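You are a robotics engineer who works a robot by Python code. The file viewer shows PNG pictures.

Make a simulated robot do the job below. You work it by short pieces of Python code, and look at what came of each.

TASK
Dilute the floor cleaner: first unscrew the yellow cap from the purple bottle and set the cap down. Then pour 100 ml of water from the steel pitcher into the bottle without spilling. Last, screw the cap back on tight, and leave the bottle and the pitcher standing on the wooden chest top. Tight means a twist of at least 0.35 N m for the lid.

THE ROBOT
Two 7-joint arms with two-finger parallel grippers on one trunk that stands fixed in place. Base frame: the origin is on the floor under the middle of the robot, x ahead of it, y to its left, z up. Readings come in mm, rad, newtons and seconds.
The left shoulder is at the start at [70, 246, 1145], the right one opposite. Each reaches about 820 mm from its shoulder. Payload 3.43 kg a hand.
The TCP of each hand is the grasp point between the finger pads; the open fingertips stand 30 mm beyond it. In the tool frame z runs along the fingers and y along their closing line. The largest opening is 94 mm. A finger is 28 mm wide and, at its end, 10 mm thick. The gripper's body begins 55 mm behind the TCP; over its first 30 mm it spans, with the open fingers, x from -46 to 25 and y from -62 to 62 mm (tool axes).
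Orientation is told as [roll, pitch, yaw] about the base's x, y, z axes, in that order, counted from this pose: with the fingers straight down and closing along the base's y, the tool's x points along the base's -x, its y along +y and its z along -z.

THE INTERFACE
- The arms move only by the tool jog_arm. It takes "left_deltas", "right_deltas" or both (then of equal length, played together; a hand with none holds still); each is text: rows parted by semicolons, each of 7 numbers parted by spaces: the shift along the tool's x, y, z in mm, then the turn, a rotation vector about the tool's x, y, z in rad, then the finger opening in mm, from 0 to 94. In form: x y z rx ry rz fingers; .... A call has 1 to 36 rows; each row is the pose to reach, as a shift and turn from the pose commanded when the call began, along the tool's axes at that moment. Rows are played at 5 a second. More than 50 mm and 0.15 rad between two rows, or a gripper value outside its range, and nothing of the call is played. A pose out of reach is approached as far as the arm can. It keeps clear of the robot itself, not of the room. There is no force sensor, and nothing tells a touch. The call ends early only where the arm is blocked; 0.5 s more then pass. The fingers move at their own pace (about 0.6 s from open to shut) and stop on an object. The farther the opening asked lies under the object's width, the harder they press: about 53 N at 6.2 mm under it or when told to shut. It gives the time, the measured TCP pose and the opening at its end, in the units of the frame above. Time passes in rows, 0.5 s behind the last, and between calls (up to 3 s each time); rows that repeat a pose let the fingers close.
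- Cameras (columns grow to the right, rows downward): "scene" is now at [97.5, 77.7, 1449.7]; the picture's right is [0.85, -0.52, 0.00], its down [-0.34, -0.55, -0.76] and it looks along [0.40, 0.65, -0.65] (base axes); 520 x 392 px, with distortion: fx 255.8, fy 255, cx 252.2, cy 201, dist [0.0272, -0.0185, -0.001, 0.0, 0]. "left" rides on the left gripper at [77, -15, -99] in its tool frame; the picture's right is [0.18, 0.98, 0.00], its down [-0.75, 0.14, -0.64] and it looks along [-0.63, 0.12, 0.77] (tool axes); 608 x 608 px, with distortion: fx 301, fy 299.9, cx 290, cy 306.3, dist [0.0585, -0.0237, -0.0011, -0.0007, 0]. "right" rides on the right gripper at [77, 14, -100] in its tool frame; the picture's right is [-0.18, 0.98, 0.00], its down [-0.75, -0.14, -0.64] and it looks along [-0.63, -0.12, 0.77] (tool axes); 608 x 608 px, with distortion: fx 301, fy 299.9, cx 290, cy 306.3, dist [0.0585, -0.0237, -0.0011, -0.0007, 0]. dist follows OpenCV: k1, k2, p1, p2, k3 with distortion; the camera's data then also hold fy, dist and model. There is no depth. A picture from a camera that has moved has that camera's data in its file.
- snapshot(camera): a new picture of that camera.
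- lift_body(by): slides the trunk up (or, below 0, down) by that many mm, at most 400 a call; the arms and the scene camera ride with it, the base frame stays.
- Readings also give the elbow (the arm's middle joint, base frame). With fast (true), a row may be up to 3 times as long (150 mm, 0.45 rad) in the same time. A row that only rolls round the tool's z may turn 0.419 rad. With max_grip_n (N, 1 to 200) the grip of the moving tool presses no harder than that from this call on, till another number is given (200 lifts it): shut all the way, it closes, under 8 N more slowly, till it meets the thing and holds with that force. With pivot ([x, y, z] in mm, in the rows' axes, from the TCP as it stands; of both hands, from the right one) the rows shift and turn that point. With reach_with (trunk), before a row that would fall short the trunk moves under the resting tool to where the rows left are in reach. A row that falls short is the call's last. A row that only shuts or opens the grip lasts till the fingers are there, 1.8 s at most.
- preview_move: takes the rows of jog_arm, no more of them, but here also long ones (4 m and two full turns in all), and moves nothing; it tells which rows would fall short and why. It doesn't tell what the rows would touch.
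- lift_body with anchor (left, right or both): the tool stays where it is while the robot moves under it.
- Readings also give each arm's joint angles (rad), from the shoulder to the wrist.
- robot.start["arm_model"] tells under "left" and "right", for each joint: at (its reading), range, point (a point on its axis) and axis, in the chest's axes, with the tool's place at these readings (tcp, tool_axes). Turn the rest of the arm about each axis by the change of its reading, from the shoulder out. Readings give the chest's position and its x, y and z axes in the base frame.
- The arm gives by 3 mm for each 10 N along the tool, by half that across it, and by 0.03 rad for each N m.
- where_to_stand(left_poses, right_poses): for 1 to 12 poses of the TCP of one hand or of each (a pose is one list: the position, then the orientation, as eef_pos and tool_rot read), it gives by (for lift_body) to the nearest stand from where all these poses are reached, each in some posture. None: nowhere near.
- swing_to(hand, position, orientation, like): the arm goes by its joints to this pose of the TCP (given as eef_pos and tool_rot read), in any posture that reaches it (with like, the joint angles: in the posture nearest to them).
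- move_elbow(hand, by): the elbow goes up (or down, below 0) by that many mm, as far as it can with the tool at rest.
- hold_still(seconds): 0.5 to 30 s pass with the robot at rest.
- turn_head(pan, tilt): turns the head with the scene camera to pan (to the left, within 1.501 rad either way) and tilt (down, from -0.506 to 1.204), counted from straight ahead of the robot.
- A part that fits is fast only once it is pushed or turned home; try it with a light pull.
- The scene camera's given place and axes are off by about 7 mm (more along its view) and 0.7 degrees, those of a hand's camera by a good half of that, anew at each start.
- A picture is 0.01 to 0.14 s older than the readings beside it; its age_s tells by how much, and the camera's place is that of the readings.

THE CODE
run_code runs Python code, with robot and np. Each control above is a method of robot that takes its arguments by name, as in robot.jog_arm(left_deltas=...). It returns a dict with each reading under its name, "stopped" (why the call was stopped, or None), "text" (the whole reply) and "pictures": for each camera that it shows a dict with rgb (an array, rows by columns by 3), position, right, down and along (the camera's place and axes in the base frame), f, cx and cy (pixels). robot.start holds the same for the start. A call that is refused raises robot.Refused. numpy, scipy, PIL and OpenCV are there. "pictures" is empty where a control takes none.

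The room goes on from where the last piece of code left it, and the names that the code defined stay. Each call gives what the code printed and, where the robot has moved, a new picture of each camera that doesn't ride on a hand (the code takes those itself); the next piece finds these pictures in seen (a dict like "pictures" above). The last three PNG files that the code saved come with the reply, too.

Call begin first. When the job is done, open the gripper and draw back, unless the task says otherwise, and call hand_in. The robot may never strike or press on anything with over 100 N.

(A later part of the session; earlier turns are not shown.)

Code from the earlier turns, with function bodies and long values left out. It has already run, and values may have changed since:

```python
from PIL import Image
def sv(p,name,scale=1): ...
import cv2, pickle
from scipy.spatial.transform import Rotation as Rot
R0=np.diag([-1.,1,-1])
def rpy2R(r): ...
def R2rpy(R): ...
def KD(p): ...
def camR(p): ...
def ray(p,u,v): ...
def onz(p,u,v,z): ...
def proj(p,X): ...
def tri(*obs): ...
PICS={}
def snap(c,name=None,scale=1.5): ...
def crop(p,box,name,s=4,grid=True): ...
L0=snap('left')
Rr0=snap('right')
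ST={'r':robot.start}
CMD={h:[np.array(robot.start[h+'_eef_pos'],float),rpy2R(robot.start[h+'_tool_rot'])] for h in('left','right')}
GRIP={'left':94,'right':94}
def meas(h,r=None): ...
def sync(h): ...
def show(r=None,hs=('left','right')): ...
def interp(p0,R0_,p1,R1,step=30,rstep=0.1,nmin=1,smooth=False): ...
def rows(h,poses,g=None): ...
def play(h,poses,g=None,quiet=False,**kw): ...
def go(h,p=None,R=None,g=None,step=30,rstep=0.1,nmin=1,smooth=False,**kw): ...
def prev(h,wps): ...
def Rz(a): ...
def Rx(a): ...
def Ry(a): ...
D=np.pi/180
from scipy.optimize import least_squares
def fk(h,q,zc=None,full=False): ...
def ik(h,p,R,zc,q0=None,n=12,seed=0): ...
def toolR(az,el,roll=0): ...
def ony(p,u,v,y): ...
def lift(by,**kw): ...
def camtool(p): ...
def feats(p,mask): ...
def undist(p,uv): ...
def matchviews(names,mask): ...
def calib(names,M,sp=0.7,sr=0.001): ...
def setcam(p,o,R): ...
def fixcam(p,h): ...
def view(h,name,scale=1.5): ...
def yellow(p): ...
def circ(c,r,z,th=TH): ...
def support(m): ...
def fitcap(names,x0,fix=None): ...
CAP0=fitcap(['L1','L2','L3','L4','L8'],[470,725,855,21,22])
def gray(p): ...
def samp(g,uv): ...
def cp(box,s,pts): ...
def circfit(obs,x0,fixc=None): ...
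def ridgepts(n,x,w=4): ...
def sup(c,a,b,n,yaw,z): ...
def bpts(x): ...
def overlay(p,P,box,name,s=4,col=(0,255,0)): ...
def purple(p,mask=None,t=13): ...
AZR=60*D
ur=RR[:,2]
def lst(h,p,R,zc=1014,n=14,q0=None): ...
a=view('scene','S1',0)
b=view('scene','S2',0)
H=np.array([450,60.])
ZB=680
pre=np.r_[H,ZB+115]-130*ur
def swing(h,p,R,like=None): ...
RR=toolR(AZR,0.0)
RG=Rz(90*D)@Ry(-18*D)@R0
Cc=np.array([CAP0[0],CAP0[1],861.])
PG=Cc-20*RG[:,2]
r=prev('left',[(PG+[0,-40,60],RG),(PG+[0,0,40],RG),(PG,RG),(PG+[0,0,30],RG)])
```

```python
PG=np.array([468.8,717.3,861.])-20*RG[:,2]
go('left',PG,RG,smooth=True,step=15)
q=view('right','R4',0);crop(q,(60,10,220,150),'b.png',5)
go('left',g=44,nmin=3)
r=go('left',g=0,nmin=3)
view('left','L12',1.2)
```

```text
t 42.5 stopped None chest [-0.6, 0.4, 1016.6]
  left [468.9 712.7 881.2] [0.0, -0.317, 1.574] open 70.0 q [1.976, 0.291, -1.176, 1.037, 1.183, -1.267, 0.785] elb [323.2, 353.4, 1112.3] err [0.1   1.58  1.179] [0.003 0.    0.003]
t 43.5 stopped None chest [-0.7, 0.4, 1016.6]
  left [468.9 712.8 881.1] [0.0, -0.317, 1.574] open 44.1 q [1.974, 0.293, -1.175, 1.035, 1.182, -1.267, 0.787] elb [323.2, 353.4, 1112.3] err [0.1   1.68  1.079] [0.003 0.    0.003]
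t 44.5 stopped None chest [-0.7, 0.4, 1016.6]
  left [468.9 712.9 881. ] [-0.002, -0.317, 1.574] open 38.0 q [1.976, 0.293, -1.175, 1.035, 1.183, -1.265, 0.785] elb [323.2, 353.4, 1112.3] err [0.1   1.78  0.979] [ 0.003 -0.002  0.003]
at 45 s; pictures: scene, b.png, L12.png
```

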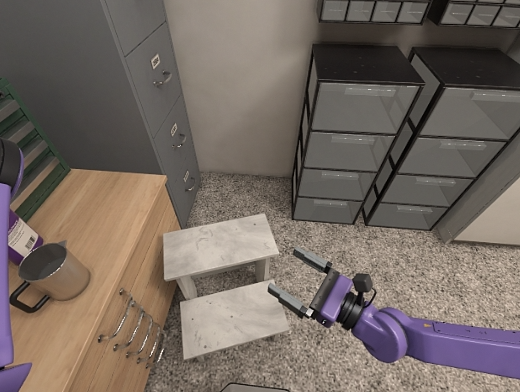

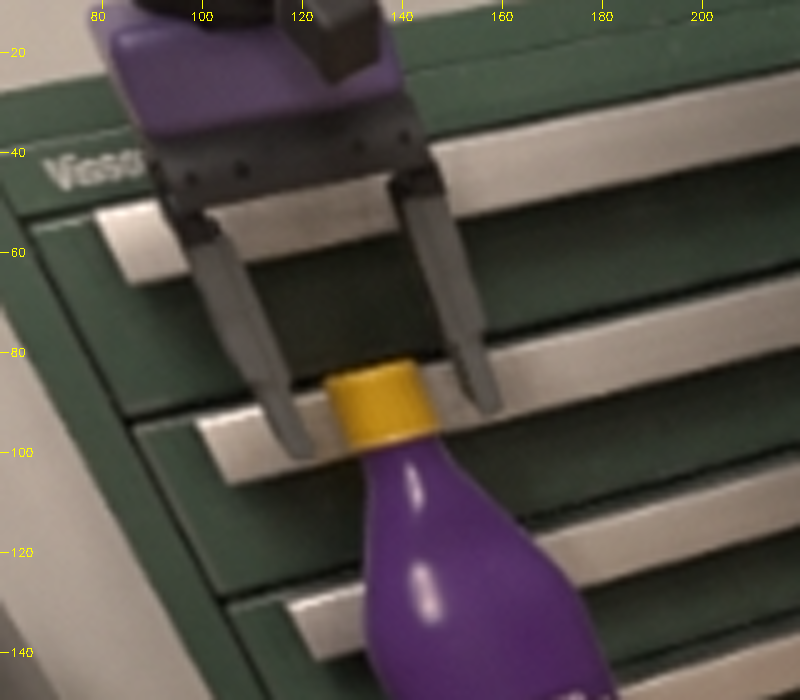

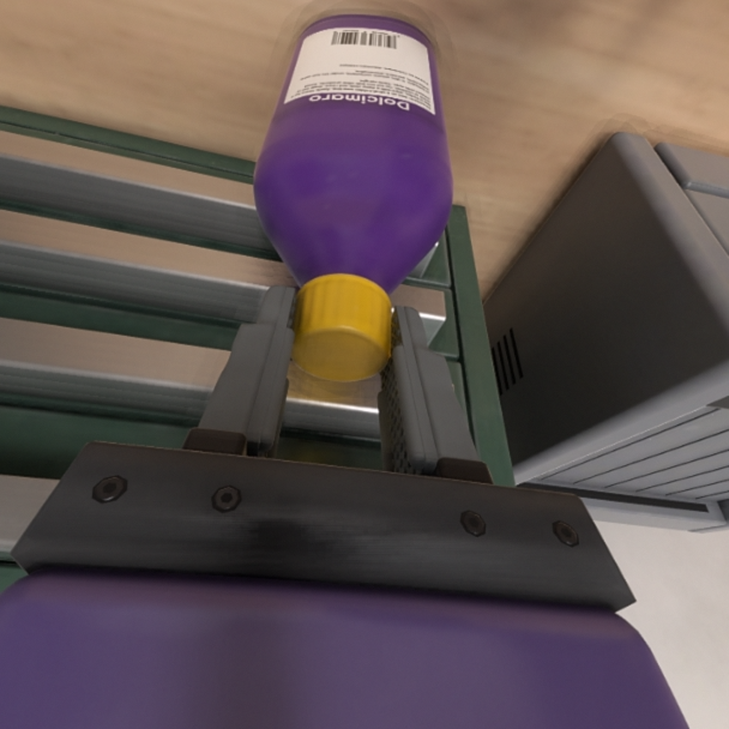

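```python
go('left',PG+[0,0,20],smooth=True,step=8)
p=view('left','L13',0)
r=prev('left',[(PG+[0,-35,40],RG),(PG+[0,-45,165],RG)])
print(np.abs(p['rgb'][20:300,220:370].astype(int)-PICS['L12']['rgb'][20:300,220:370]).mean())
Image.fromarray(np.hstack([PICS['L12']['rgb'][:350,150:450],p['rgb'][:350,150:450]])).resize((1200,700)).save('a.png')
```

```text
t 45.9 stopped None chest [-0.6, 0.3, 1016.6]
  left [468.7 712.5 900.6] [0.0, -0.319, 1.574] open 40.6 q [2.014, 0.29, -1.189, 1.026, 1.164, -1.304, 0.805] elb [318.4, 357.4, 1121.8] err [-0.1    1.38   0.579] [0.005 0.    0.003]
every row is in reach
24.971626984126985
at 46 s; pictures: scene, a.png
```

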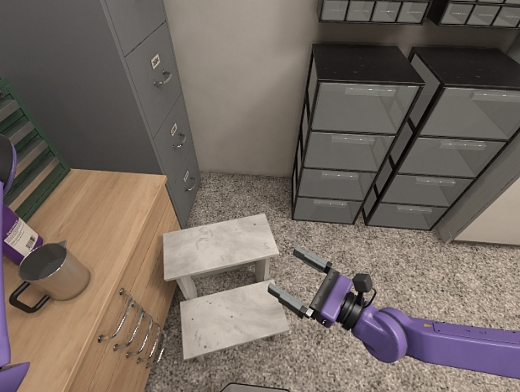

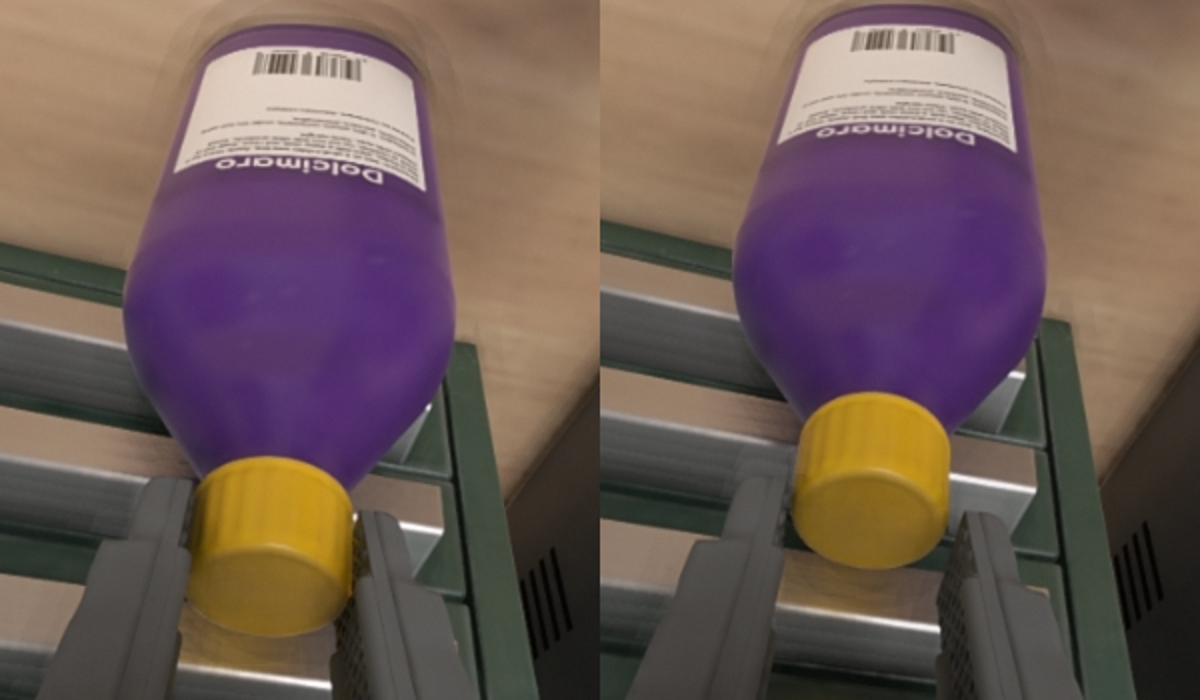

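```python
print(GRIP);print(ST['r']['text'])
print(rows('left',[(CMD['left'][0],CMD['left'][1])]))
r=robot.hold_still(seconds=1);ST['r']=r;show(r,('left',))
p=view('left','L14',0);crop(p,(200,150,400,350),'a.png',5)
q=view('right','R5',0);crop(q,(60,10,220,150),'b.png',5)
print(fitcap(['L14'],CAP0,fix=CAP0[3:]))
```

```text
{'left': 0, 'right': 94}
time: 45.9
left_eef_pos: [468.7, 712.5, 900.6]
left_tool_rot: [0.0, -0.319, 1.574]
left_opening: 40.6
left_joint angles: [2.014, 0.29, -1.189, 1.026, 1.164, -1.304, 0.805]
left_elbow: [318.4, 357.4, 1121.8]
right_eef_pos: [385.4, -54.0, 795.4]
right_tool_rot: [0.255, 1.566, -1.843]
right_opening: 94.0
right_joint angles: [1.257, 1.136, 1.077, 2.293, 1.693, -0.623, -0.403]
right_elbow: [201.7, -499.8, 957.7]
left joints allow a turn about the tool's z of: [4.712, -2.094]
trunk travel left (down, up): [-595.0, 245.0]
chest position: [-0.6, 0.3, 1016.6]
chest axes: [[1.0, -0.0001, -0.0002], [0.0001, 1.0, 0.0001], [0.0002, -0.0001, 1.0]]
head pan, tilt: [0.099, 0.852]
0.00 0.00 0.00 0.00000 0.00000 0.00000 0.00
t 47.4 stopped None chest [-0.6, 0.4, 1016.6]
  left [468.5 712.8 900.1] [0.002, -0.319, 1.574] open 38.0 q [2.012, 0.291, -1.189, 1.026, 1.164, -1.304, 0.805] elb [318.4, 357.4, 1121.8] err [-0.3    1.68   0.079] [0.005 0.002 0.004]
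cap [468.598 717.158 869.438  18.985  23.24 ] 0.8407664759708556
[468.598 717.158 869.438  18.985  23.24 ]
at 47 s; pictures: scene, a.png, b.png
```

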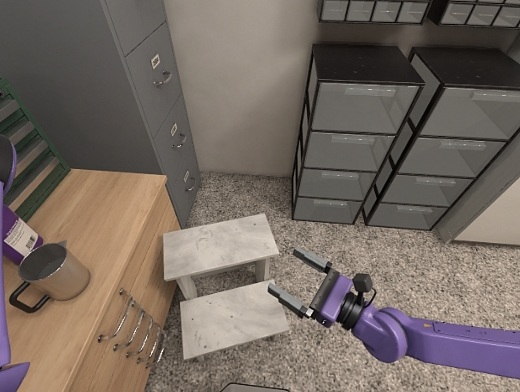

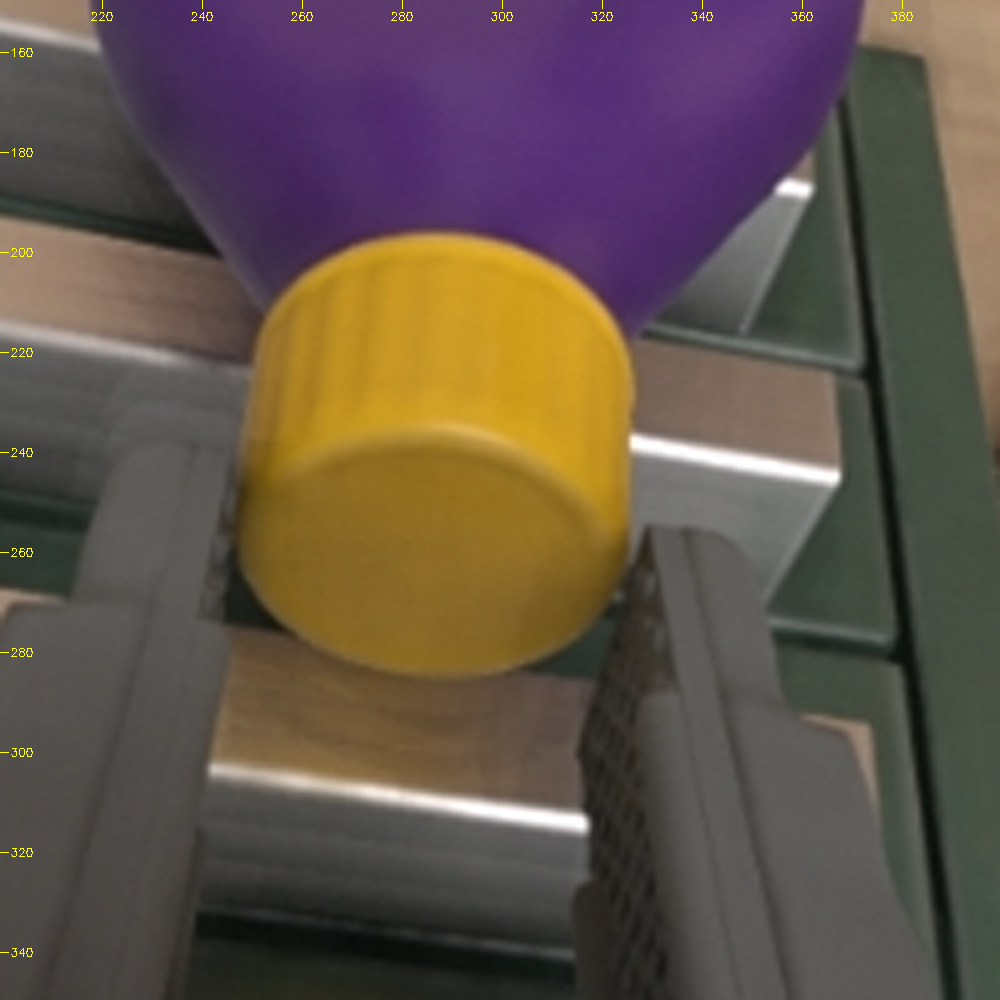

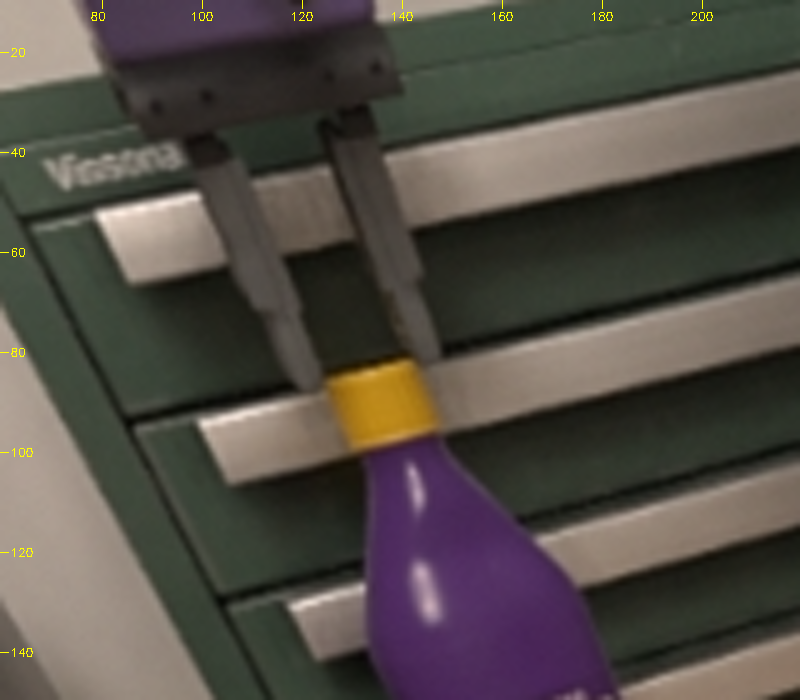

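```python
go('left',g=60,nmin=3)
go('left',PG+[0,0,-1.5],smooth=True,step=10)
go('left',g=0,nmin=5)
r=robot.hold_still(seconds=1);ST['r']=r;show(r,('left',))
p0=view('left','L15',0)
for dz in (2,5,9):
    go('left',PG+[0,0,dz],nmin=2)
    p=view('left','L16',0)
    print(dz,np.abs(p['rgb'][20:300,240:350].astype(int)-p0['rgb'][20:300,240:350]).mean())
Image.fromarray(np.hstack([p0['rgb'][:350,150:450],p['rgb'][:350,150:450]])).resize((1200,700)).save('a.png')
q=view('right','R5',0);crop(q,(60,10,260,230),'b.png',4)
```

```text
t 48.4 stopped None chest [-0.7, 0.4, 1016.6]
  left [468.7 712.6 899.7] [0.002, -0.319, 1.574] open 59.6 q [2.012, 0.291, -1.189, 1.025, 1.164, -1.304, 0.806] elb [318.4, 357.4, 1121.8] err [-0.1    1.48  -0.321] [0.005 0.002 0.004]
t 49.5 stopped None chest [-0.6, 0.5, 1016.6]
  left [467.6 711.1 877.5] [0.002, -0.317, 1.572] open 59.6 q [1.983, 0.291, -1.162, 1.045, 1.164, -1.253, 0.782] elb [324.0, 355.8, 1114.1] err [-1.2   -0.02  -1.021] [0.003 0.002 0.002]
t 50.9 stopped None chest [-0.6, 0.3, 1016.6]
  left [467.8 711.  877.5] [0.002, -0.319, 1.572] open 38.1 q [1.981, 0.291, -1.162, 1.045, 1.162, -1.253, 0.784] elb [324.0, 355.8, 1114.1] err [-1.    -0.12  -1.021] [0.005 0.002 0.002]
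t 51.9 stopped None chest [-0.6, 0.4, 1016.6]
  left [467.8 711.  877.5] [0.002, -0.319, 1.572] open 38.1 q [1.981, 0.291, -1.162, 1.045, 1.162, -1.253, 0.784] elb [324.0, 355.8, 1114.1] err [-1.    -0.12  -1.021] [0.005 0.002 0.002]
t 52.9 stopped None chest [-0.4, 0.8, 1016.5]
  left [469.3 712.6 879.9] [0.002, -0.317, 1.574] open 38.1 q [1.986, 0.295, -1.164, 1.038, 1.161, -1.26, 0.789] elb [319.7, 355.4, 1113.8] err [ 0.5    1.48  -2.121] [0.003 0.002 0.004]
2 7.368701298701299
t 54.5 stopped None chest [-0.4, 0.8, 1016.5]
  left [468.1 711.4 884.1] [0.002, -0.317, 1.572] open 38.1 q [1.995, 0.291, -1.168, 1.044, 1.157, -1.265, 0.789] elb [321.6, 354.5, 1119.2] err [-0.7    0.28  -0.921] [0.003 0.002 0.002]
5 2.513030303030303
t 55.4 stopped None chest [-0.4, 0.8, 1016.5]
  left [468.9 712.8 890.5] [0.002, -0.317, 1.574] open 38.1 q [2.004, 0.29, -1.171, 1.044, 1.154, -1.272, 0.792] elb [321.5, 354.7, 1120.1] err [0.1   1.68  1.479] [0.003 0.002 0.004]
9 2.8814935064935066
at 55 s; pictures: scene, a.png, b.png
```

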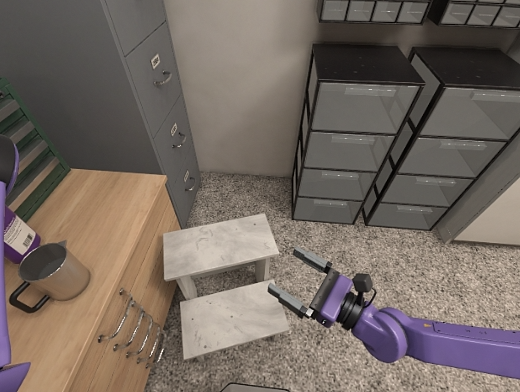

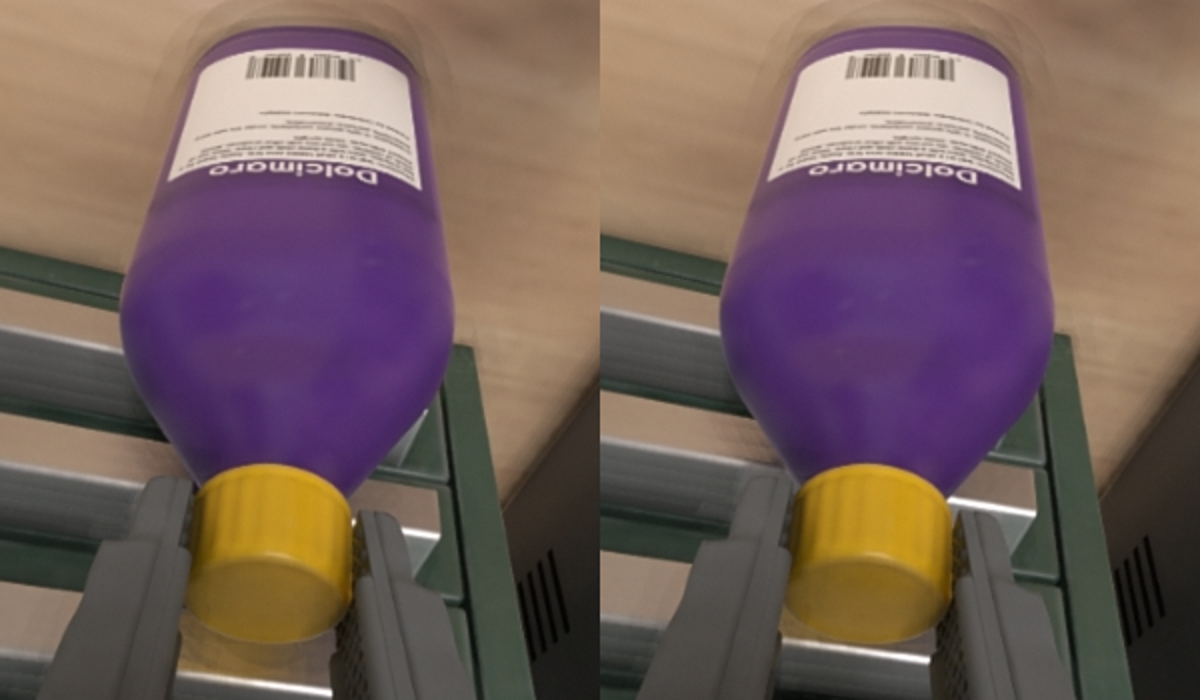

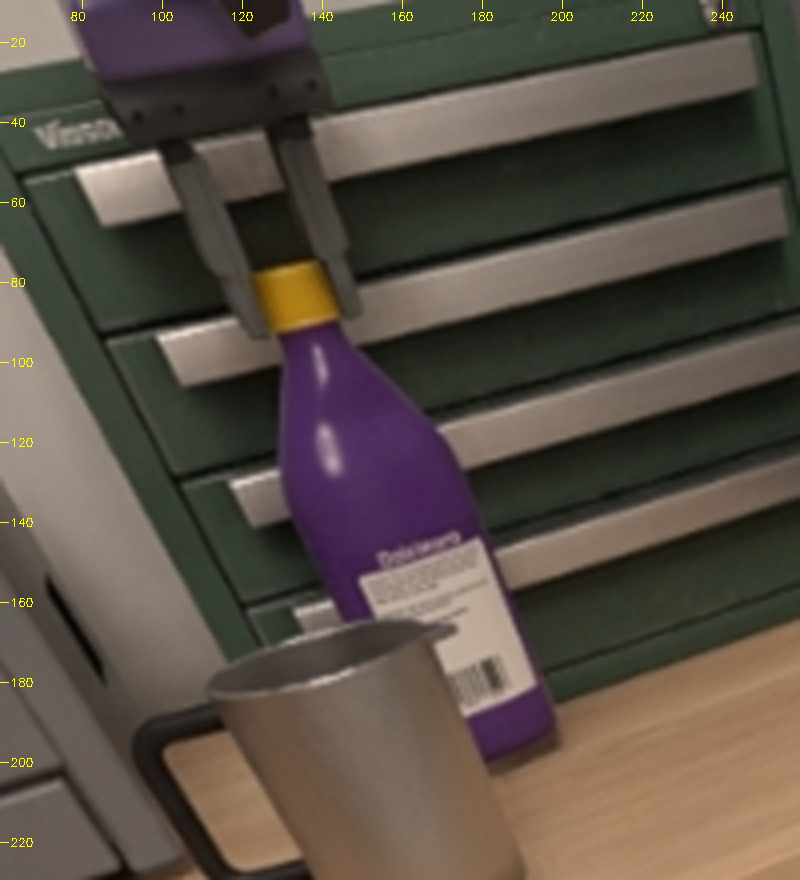

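```python
def held(p,p0,box=(240,20,350,300)):
    x0,y0,x1,y1=box
    a=gray(p)[y0:y1,x0:x1].astype(np.float32);b=gray(p0)[y0:y1,x0:x1].astype(np.float32)
    return np.round(cv2.phaseCorrelate(b,a)[0],2)
for d in ([0,0,16],[0,0,23],[0,-20,23],[0,-35,23]):
    r=go('left',PG+d,nmin=3,smooth=True)
    p=view('left','L16',0);print(held(p,p0))
    if abs(r['left_opening']-38.1)>0.5: break
r=robot.hold_still(seconds=3);ST['r']=r;show(r,('left',))
p=view('left','L16',1);print(held(p,p0))
```

```text
t 56.4 stopped None chest [-0.4, 0.8, 1016.5]
  left [467.4 712.4 895.5] [0.002, -0.317, 1.574] open 38.1 q [2.016, 0.291, -1.175, 1.037, 1.148, -1.286, 0.799] elb [318.6, 356.1, 1122.9] err [-1.4    1.28  -0.521] [0.003 0.002 0.004]
[-0.12 -0.02]
t 57.3 stopped None chest [0.9, 1.1, 1016.0]
  left [468.1 711.6 904.4] [0.002, -0.317, 1.572] open 38.1 q [2.023, 0.284, -1.194, 1.03, 1.162, -1.316, 0.81] elb [317.1, 354.1, 1121.5] err [-0.7    0.48   1.379] [0.003 0.002 0.002]
[-0.09 -0.06]
t 58.3 stopped None chest [0.8, 1.0, 1016.0]
  left [468.5 692.2 904.2] [0.0, -0.319, 1.572] open 38.1 q [2.047, 0.209, -1.189, 1.133, 1.157, -1.281, 0.785] elb [323.1, 332.8, 1132.4] err [-0.3    1.08   1.179] [0.005 0.    0.001]
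[-0.14 -0.02]
t 59.4 stopped None chest [0.8, 1.1, 1016.0]
  left [468.5 677.1 903.5] [0.002, -0.317, 1.572] open 38.1 q [2.061, 0.155, -1.182, 1.203, 1.154, -1.258, 0.777] elb [326.0, 319.7, 1138.0] err [-0.3    0.98   0.479] [0.003 0.002 0.002]
[-0.1  -0.02]
t 62.4 stopped None chest [0.8, 1.1, 1016.0]
  left [468.5 677.1 903.4] [0.002, -0.317, 1.574] open 38.1 q [2.061, 0.155, -1.182, 1.203, 1.154, -1.258, 0.777] elb [326.0, 319.7, 1138.0] err [-0.3    0.98   0.379] [0.003 0.002 0.004]
[-0.09 -0.02]
at 62 s; pictures: scene, L16.png
```

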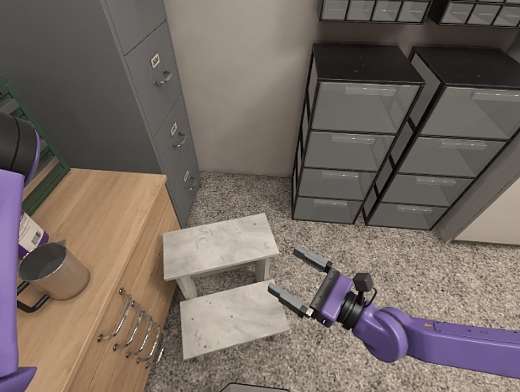

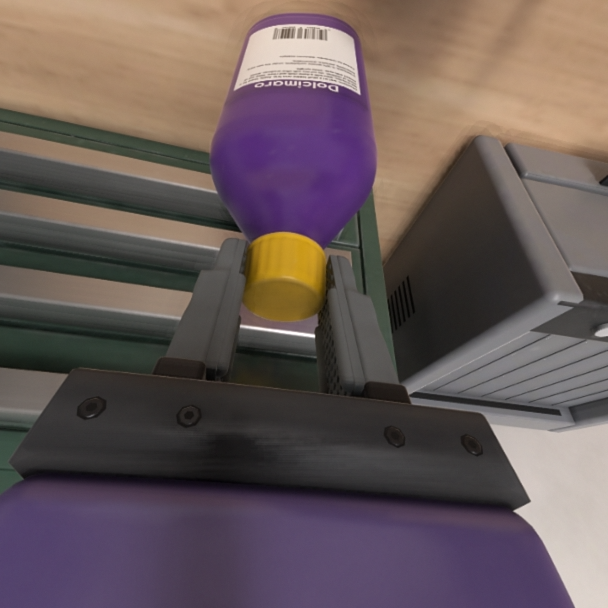

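```python
ZT=622.
def botpose(x,y,zb,psi):
    R=Rz(psi)@RG
    return np.array([x,y,zb+(859.5-ZT)])-20*R[:,2],R
path=[botpose(550,610,647,-15*D),botpose(550,470,647,-45*D),botpose(490,270,ZB,-90*D),botpose(H[0]+25,H[1]+43,ZB,-129*D)]
r=prev('left',path)
if 'every' in r['text']:
    for P,R in path:
        r=go('left',P,R,smooth=True,step=25,rstep=0.1)
        p=view('left','L16',0);print(held(p,p0))
        if r['stopped'] or abs(r['left_opening']-38.1)>0.5: break
    view('right','R6',1.3);sv(p,'a.png')
```

```text
every row is in reach
t 64.3 stopped None chest [0.6, 0.6, 1016.0]
  left [548.8 603.5 904.2] [0.002, -0.315, 1.307] open 38.1 q [2.046, 0.033, -1.089, 1.148, 1.162, -1.258, 0.7] elb [331.1, 283.1, 1136.1] err [ 0.4   -0.53   0.679] [ 0.001  0.002 -0.001]
[-0.1  -0.06]
t 66.4 stopped None chest [0.4, -0.0, 1014.1]
  left [545.7 466.1 905.2] [0.001, -0.313, 0.787] open 38.1 q [2.337, -0.265, -0.819, 1.62, 1.094, -1.0, 0.138] elb [291.1, 190.5, 1200.3] err [0.07  0.47  1.679] [-0.     0.001  0.002]
[-0.15 -0.05]
t 69.6 stopped None chest [0.5, 1.5, 1015.3]
  left [482.2 272.  939.1] [-0.003, -0.315, 0.001] open 38.1 q [2.964, -0.267, -0.202, 2.079, 0.752, -0.791, -0.293] elb [145.8, 174.9, 1289.9] err [-1.62   2.     2.579] [-0.003 -0.001  0.   ]
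[-0.17 -0.06]
t 70.8 stopped None chest [0.5, 1.3, 1015.0]
  left [482.8 255.9 938.1] [-0.004, -0.312, -0.061] open 38.1 q [2.96, -0.319, -0.197, 2.077, 0.846, -0.827, -0.375] elb [150.7, 159.8, 1282.1] err [ 12.603 149.011   1.579] [-0.003  0.003  0.618]
[-0.19 -0.05]
at 71 s; pictures: scene, R6.png, a.png
```

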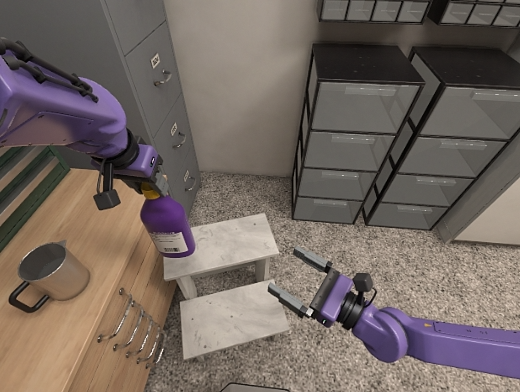

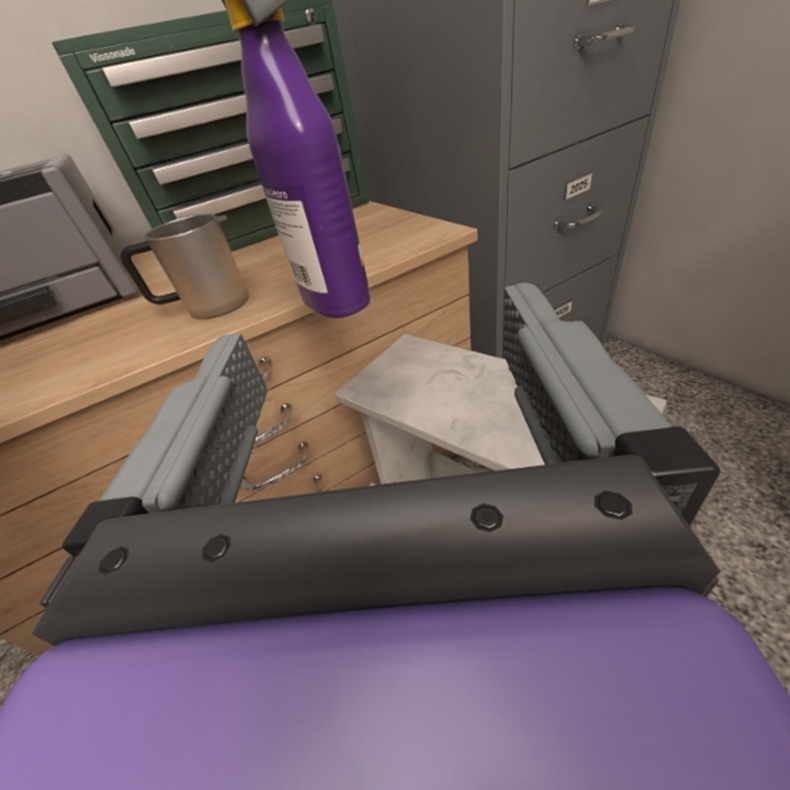

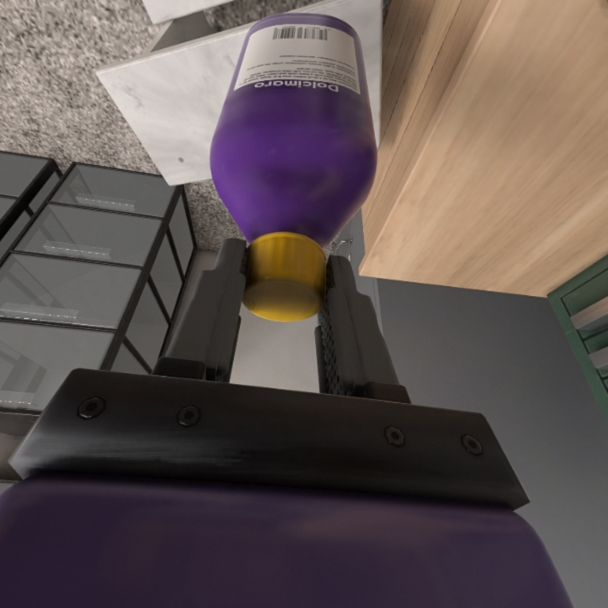

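```python
print(ST['r']['text'].split('left_eef')[0]);print(ST['r']['text'][-400:])
sync('left')
def play(h,poses,g=None,quiet=False,**kw):
    if g is not None: GRIP[h]=g
    for i in range(0,len(poses),36):
        ch=poses[i:i+36]
        r=robot.jog_arm(**{h+'_deltas':rows(h,ch)},**kw); ST['r']=r
        if len(ch[-1])>2: GRIP[h]=ch[-1][2]
        CMD[h]=[np.array(ch[-1][0],float),ch[-1][1]]
        p,R=meas(h,r)
        bad=np.linalg.norm(p-CMD[h][0])>12 or Rot.from_matrix(R@CMD[h][1].T).magnitude()>0.09
        if r['stopped'] or bad or 'short' in r['text']:
            print('STOPPED',r['text']); r['stopped']=r['stopped'] or 'short'; sync(h); return r
    if not quiet: show(r,(h,))
    return r
try:
    r=robot.move_elbow(hand='left',by=-100);ST['r']=r;show(r,('left',));print(r['text'][:200])
except robot.Refused as e: print(e)
```

```text
time: 70.8

t: [0.23, 1.565, -1.866]
right_opening: 94.0
right_joint angles: [1.26, 1.14, 1.079, 2.299, 1.696, -0.62, -0.407]
right_elbow: [204.4, -497.3, 955.9]
left joints allow a turn about the tool's z of: [2.618, 0.0]
trunk travel left (down, up): [-595.0, 245.0]
chest position: [0.5, 1.3, 1015.0]
chest axes: [[1.0, 0.0, -0.0005], [0.0, 1.0, -0.0001], [0.0005, 0.0001, 1.0]]
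head pan, tilt: [0.099, 0.852]
t 71.4 stopped None chest [0.5, 1.2, 1015.0]
  left [482.3 255.7 938. ] [-0.002, -0.312, -0.061] open 38.1 q [2.962, -0.319, -0.195, 2.079, 0.846, -0.826, -0.375] elb [147.4, 161.3, 1282.4] err [-0.5 -0.2 -0.1] [ 0.002 -0.     0.001]
time: 71.4
left_eef_pos: [482.3, 255.7, 938.0]
left_tool_rot: [-0.002, -0.312, -0.061]
left_opening: 38.1
left_joint angles: [2.962, -0.319, -0.195, 2.079, 0.846, -0.826, -0.375]
left_elbow: [147.4, 1
at 71 s; pictures: scene
```

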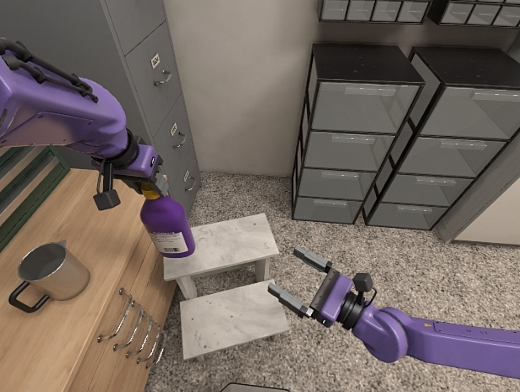

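```python
def ikfix(h,p,R,zc,q0,j,val):
    q0=np.array(q0,float)
    def f(q):
        P,RR_=fk(h,q,zc)
        return np.r_[P-p,200*Rot.from_matrix(RR_@R.T).as_rotvec(),200*(q[j]-val)]
    s=least_squares(f,q0);return s.x,np.linalg.norm(s.fun)
qn=np.array(ST['r']['left_joint angles'])
for dp in ([0,0,0],[40,0,-30],[60,-20,-60]):
    q=qn.copy();print(dp)
    for v in np.arange(-0.2,1.5,0.25):
        q,e=ikfix('left',CMD['left'][0]+dp,CMD['left'][1],1015,q,2,v);print('  ',np.round(q,2),round(e,2),np.round(fk('left',q,1015,True)[2][3]))
```

```text
[0, 0, 0]
   [ 2.96 -0.33 -0.2   2.08  0.86 -0.83 -0.38] 0.0 [ 149.  159. 1281.]
   [ 3.    0.2   0.05  2.08 -0.11 -0.74  0.34] 0.0 [ 140.  302. 1292.]
   [ 2.91  0.65  0.3   2.08 -0.69 -1.03  0.9 ] 0.0 [ 151.  415. 1238.]
   [ 2.74  0.91  0.55  2.08 -0.86 -1.3   1.12] 0.0 [ 166.  466. 1180.]
   [ 2.54  1.05  0.8   2.08 -0.93 -1.49  1.24] 0.0 [ 178.  487. 1137.]
   [ 2.33  1.13  1.05  2.08 -0.96 -1.63  1.32] 0.0 [ 187.  497. 1105.]
   [ 2.1   1.17  1.3   2.08 -0.98 -1.75  1.37] 0.0 [ 194.  501. 1079.]
[40, 0, -30]
   [ 2.79 -0.28 -0.2   1.95  0.82 -0.76 -0.37] 0.0 [ 194.  173. 1268.]
   [ 2.82  0.16  0.05  1.95 -0.08 -0.67  0.27] 0.0 [ 188.  291. 1277.]
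   [ 2.75  0.55  0.3   1.95 -0.68 -0.91  0.81] 0.0 [ 193.  391. 1236.]
   [ 2.6   0.81  0.55  1.95 -0.9  -1.16  1.04] 0.0 [ 201.  445. 1183.]
   [ 2.41  0.96  0.8   1.95 -1.   -1.36  1.16] 0.0 [ 208.  471. 1138.]
   [ 2.21  1.04  1.05  1.95 -1.05 -1.51  1.23] 0.0 [ 214.  483. 1103.]
   [ 1.99  1.09  1.3   1.95 -1.08 -1.64  1.29] 0.0 [ 219.  489. 1073.]
[60, -20, -60]
   [ 2.67 -0.34 -0.2   1.88  0.93 -0.73 -0.41] 0.0 [ 220.  154. 1247.]
   [ 2.7   0.06  0.05  1.88  0.05 -0.59  0.18] 0.0 [ 220.  261. 1264.]
   [ 2.63  0.43  0.3   1.88 -0.65 -0.78  0.77] 0.0 [ 224.  359. 1234.]
   [ 2.49  0.69  0.55  1.88 -0.93 -1.04  1.03] 0.0 [ 230.  419. 1185.]
   [ 2.32  0.85  0.8   1.88 -1.05 -1.25  1.16] 0.0 [ 236.  450. 1140.]
   [ 2.12  0.95  1.05  1.88 -1.12 -1.42  1.23] 0.0 [ 240.  466. 1101.]
   [ 1.91  1.    1.3   1.88 -1.16 -1.56  1.29] 0.0 [ 244.  474. 1067.]
at 71 s; pictures: none, as the robot has not moved
```

```python
P,R=botpose(530,256,652,-93*D)
r=go('left',P,R,smooth=True,step=20)
def elbow_chain(h,vals,j=2,check=None):
    for v in vals:
        zc=ST['r']['chest position'][2]
        q,e=ikfix(h,CMD[h][0],CMD[h][1],zc,ST['r'][h+'_joint angles'],j,v)
        print('want',np.round(q,2))
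        try: r=swing(h,CMD[h][0],CMD[h][1],q)
        except robot.Refused as ex: print(ex);return
        if check: check()
        if np.abs(np.array(r[h+'_joint angles'])-q).max()>0.25: print('differs');return
chk=lambda: print(held(view('left','L16',0),p0))
if not r['stopped']: elbow_chain('left',[-0.05,0.08],check=chk)
```

```text
t 72.8 stopped None chest [0.4, 1.3, 1014.9]
  left [522.8 256.6 909.7] [0.006, -0.32, -0.052] open 38.1 q [2.803, -0.232, -0.168, 1.955, 0.717, -0.716, -0.307] elb [188.5, 183.4, 1273.7] err [-1.028  0.277  1.179] [ 0.005 -0.006  0.002]
want [ 2.82 -0.02 -0.05  1.94  0.29 -0.66 -0.01]
t 73.9 stopped None chest [0.5, 1.4, 1015.1]
  left [524.1 255.9 908.2] [0.0, -0.318, -0.056] open 38.1 q [2.82, -0.023, -0.051, 1.948, 0.291, -0.654, -0.017] elb [188.7, 241.5, 1280.4] err [ 0.272 -0.423 -0.321] [-0.    -0.004 -0.004]
[-0.12 -0.13]
want [ 2.82  0.21  0.08  1.94 -0.19 -0.69  0.37]
t 75.1 stopped None chest [-0.6, 0.2, 1014.8]
  left [524.2 255.8 908.7] [0.001, -0.312, -0.057] open 38.1 q [2.82, 0.192, 0.072, 1.943, -0.15, -0.688, 0.34] elb [186.8, 302.3, 1276.2] err [ 0.372 -0.523  0.179] [ 0.001  0.002 -0.004]
[-0.11 -0.21]
at 75 s; pictures: scene
```

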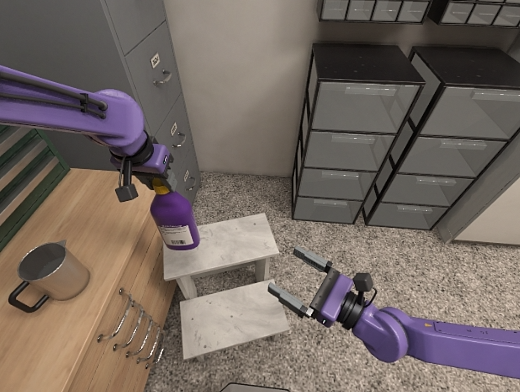

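```python
r=robot.move_elbow(hand='left',by=-130);ST['r']=r;show(r,('left',));chk()
P,R=botpose(H[0]+25,H[1]+43,ZB,-129*D)
r=prev('left',[(P,R)])
if 'every' in r['text']:
    r=go('left',P,R,smooth=True,step=25,rstep=0.1);chk()
    view('right','R6',1.3);view('left','L17',1.3)
```

```text
t 76.8 stopped None chest [-0.5, 0.6, 1014.7]
  left [524.3 255.9 908.6] [-0.001, -0.312, -0.055] open 38.1 q [2.454, 0.929, 0.752, 1.944, -0.981, -1.333, 1.148] elb [204.0, 464.0, 1147.1] err [ 0.472 -0.423  0.079] [-0.001  0.002 -0.003]
[-0.08 -0.81]
every row is in reach
t 79.4 stopped None chest [-0.6, 0.1, 1014.6]
  left [471.3 104.8 936.4] [0.001, -0.31, -0.675] open 38.1 q [2.353, 0.731, 1.03, 2.018, -0.824, -1.288, 0.803] elb [246.4, 418.6, 1168.9] err [ 1.103 -2.089 -0.121] [0.003 0.003 0.006]
[ 0.03 -0.88]
at 79 s; pictures: scene, R6.png, L17.png
```

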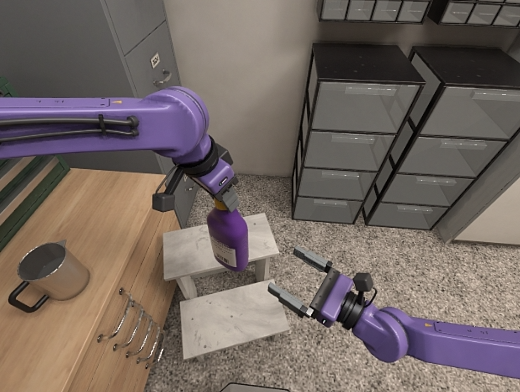

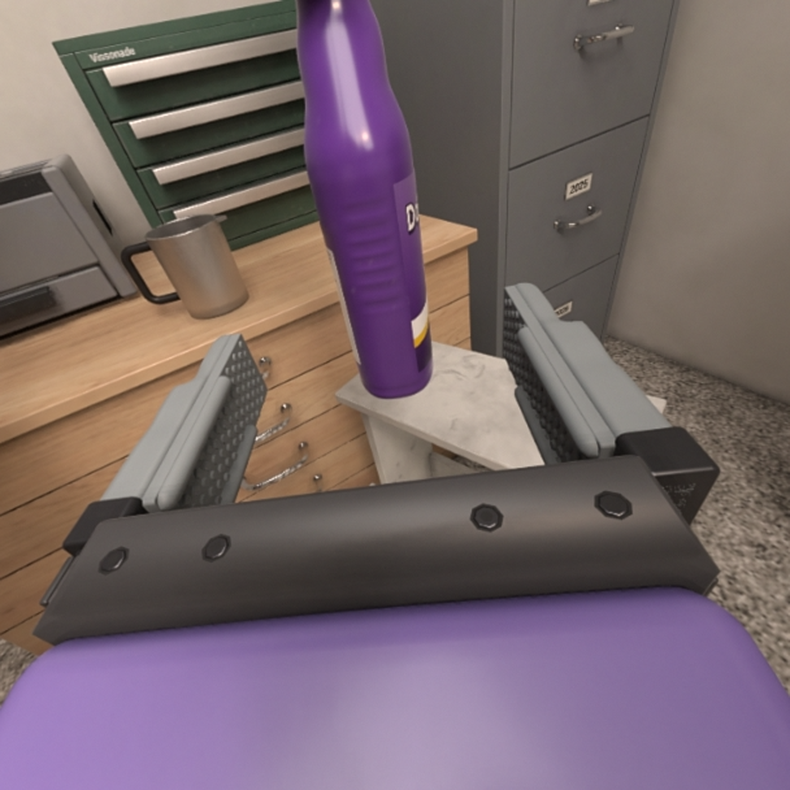

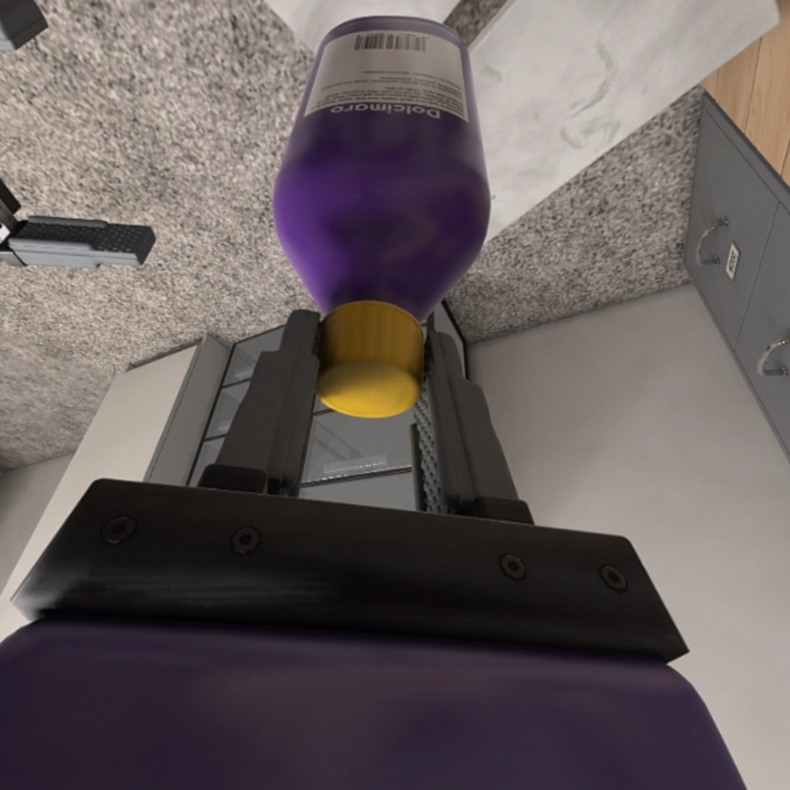

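```python
p=PICS['L17'];crop(p,(215,0,385,130),'c.png',6)
Cb=np.array([H[0]+25,H[1]+43])
def bmodel(c,zb,yaw,a=49,b=31,n=2.5): return np.r_[sup(c,a,b,n,yaw,zb+3),sup(c,a,b,n,yaw,zb+163),circ(c,19,zb+249.7),circ(c,19,zb+226.5)]
overlay(PICS['R6'],bmodel(Cb,ZB,60*D),(180,0,400,330),'a.png',3)
overlay(PICS['L17'],bmodel(Cb,ZB,60*D),(180,0,400,330),'b.png',3)
```

```text
at 79 s; pictures: c.png, a.png, b.png
```

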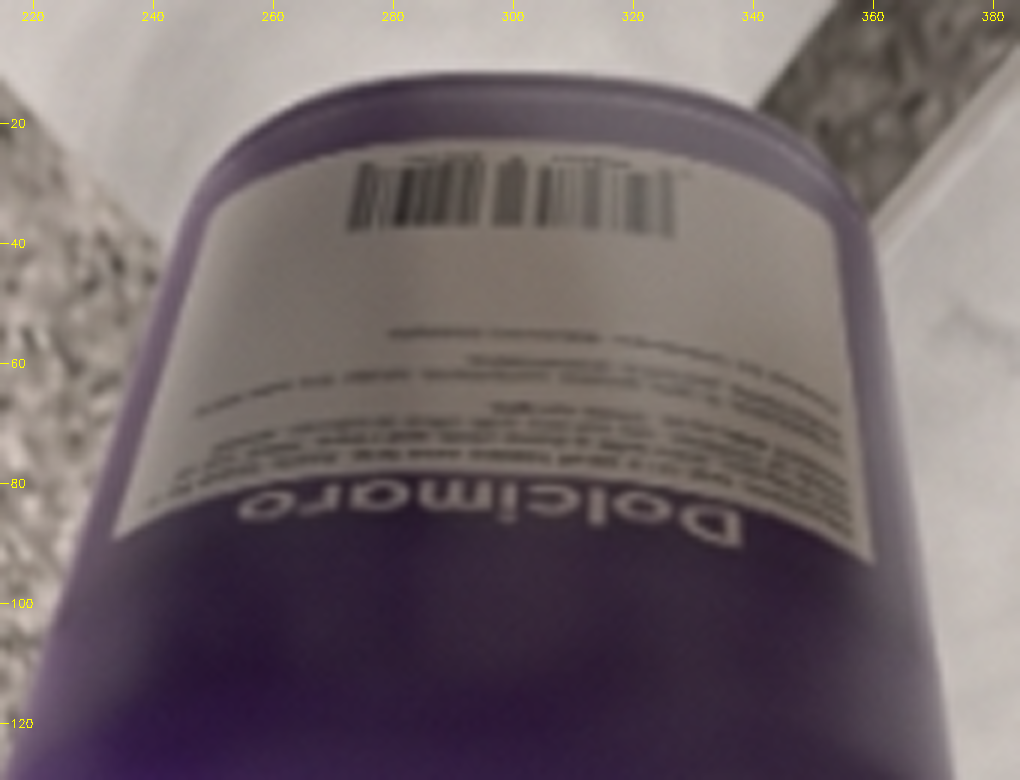

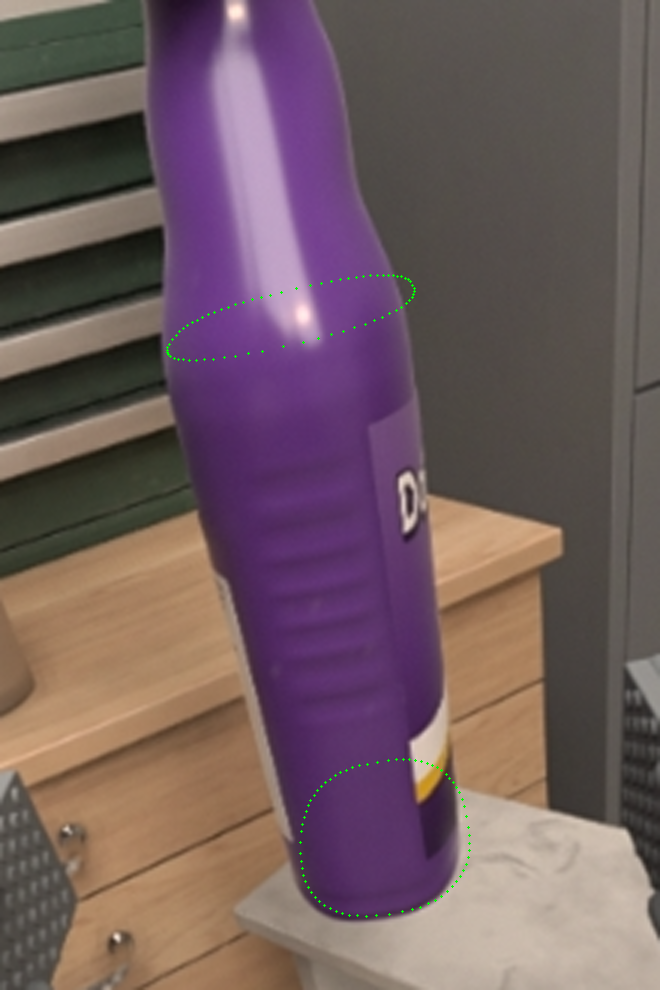

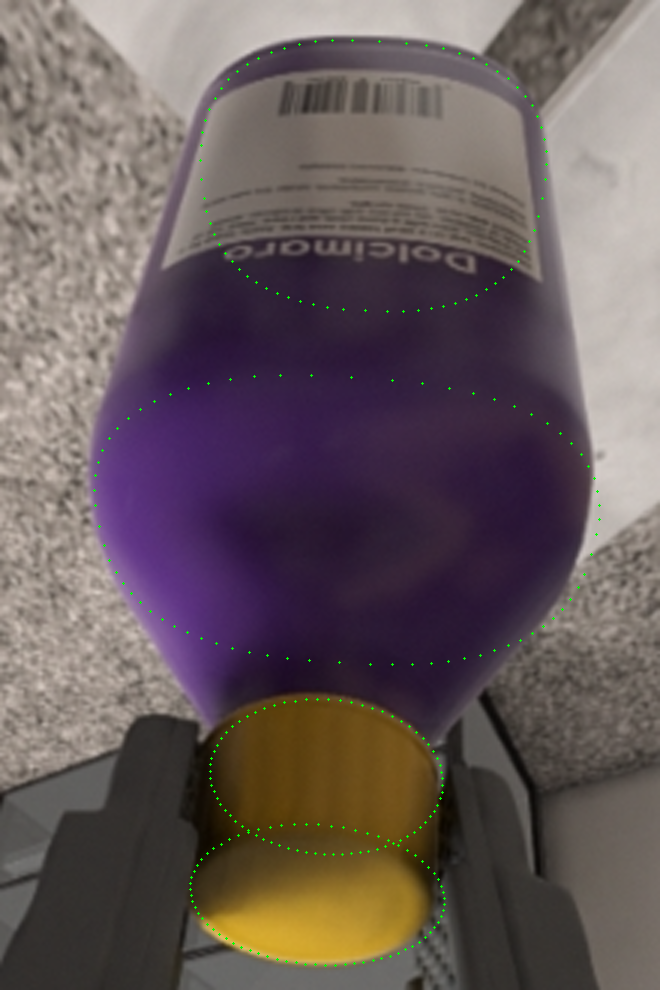

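```python
a,b=cp((215,0),6,[(113,541),(876,565)]);c_,d_=cp((215,0),6,[(213,213),(833,222)])
for (u1,u2,z) in ((a,b,ZB+105),(c_,d_,ZB+22)):
    A=onz(p,*u1,z);B=onz(p,*u2,z);print(A,B,np.degrees(np.arctan2(*(B-A)[1::-1])),(A+B)[:2]/2-Cb)
A=onz(p,*a,ZB+105);B=onz(p,*b,ZB+105);yawb=np.arctan2(*(B-A)[1::-1])
PSI=-129*D+np.clip(AZR-yawb,-4*D,4*D);print(PSI/D)
P,R=botpose(H[0],H[1],ZB,PSI)
r=go('left',P,R,smooth=True,step=15);chk()
PRH=np.r_[H,ZB+115]-6*ur
r=go('right',PRH-55*ur,RR,smooth=True,step=20)
view('right','R7',1.2);view('left','L18',1.2)
```

```text
[436.33   76.261 785.   ] [475.048 146.86  785.   ] 61.258559345324244 [-19.311   8.56 ]
[435.135  77.676 702.   ] [472.5 147.3 702. ] 61.77896765544266 [-21.182   9.488]
-130.25855934532424
t 80.8 stopped None chest [1.1, 0.7, 1016.3]
  left [446.5  62.6 935.9] [-0.007, -0.314, -0.698] open 38.1 q [2.358, 0.635, 1.07, 2.054, -0.827, -1.239, 0.892] elb [252.4, 397.0, 1184.6] err [ 1.216 -1.394 -0.621] [-0.005  0.004  0.002]
[-0.04 -0.81]
t 82.3 stopped None chest [1.0, 0.8, 1016.3]
  right [419.4   7.  795.8] [0.16, 1.566, -1.934] open 94.0 q [1.237, 0.892, 1.175, 2.168, 1.984, -0.628, -0.593] elb [257.2, -450.9, 940.5] err [-0.1   -0.172  0.8  ] [-0.004  0.002  0.   ]
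at 82 s; pictures: scene, R7.png, L18.png
```

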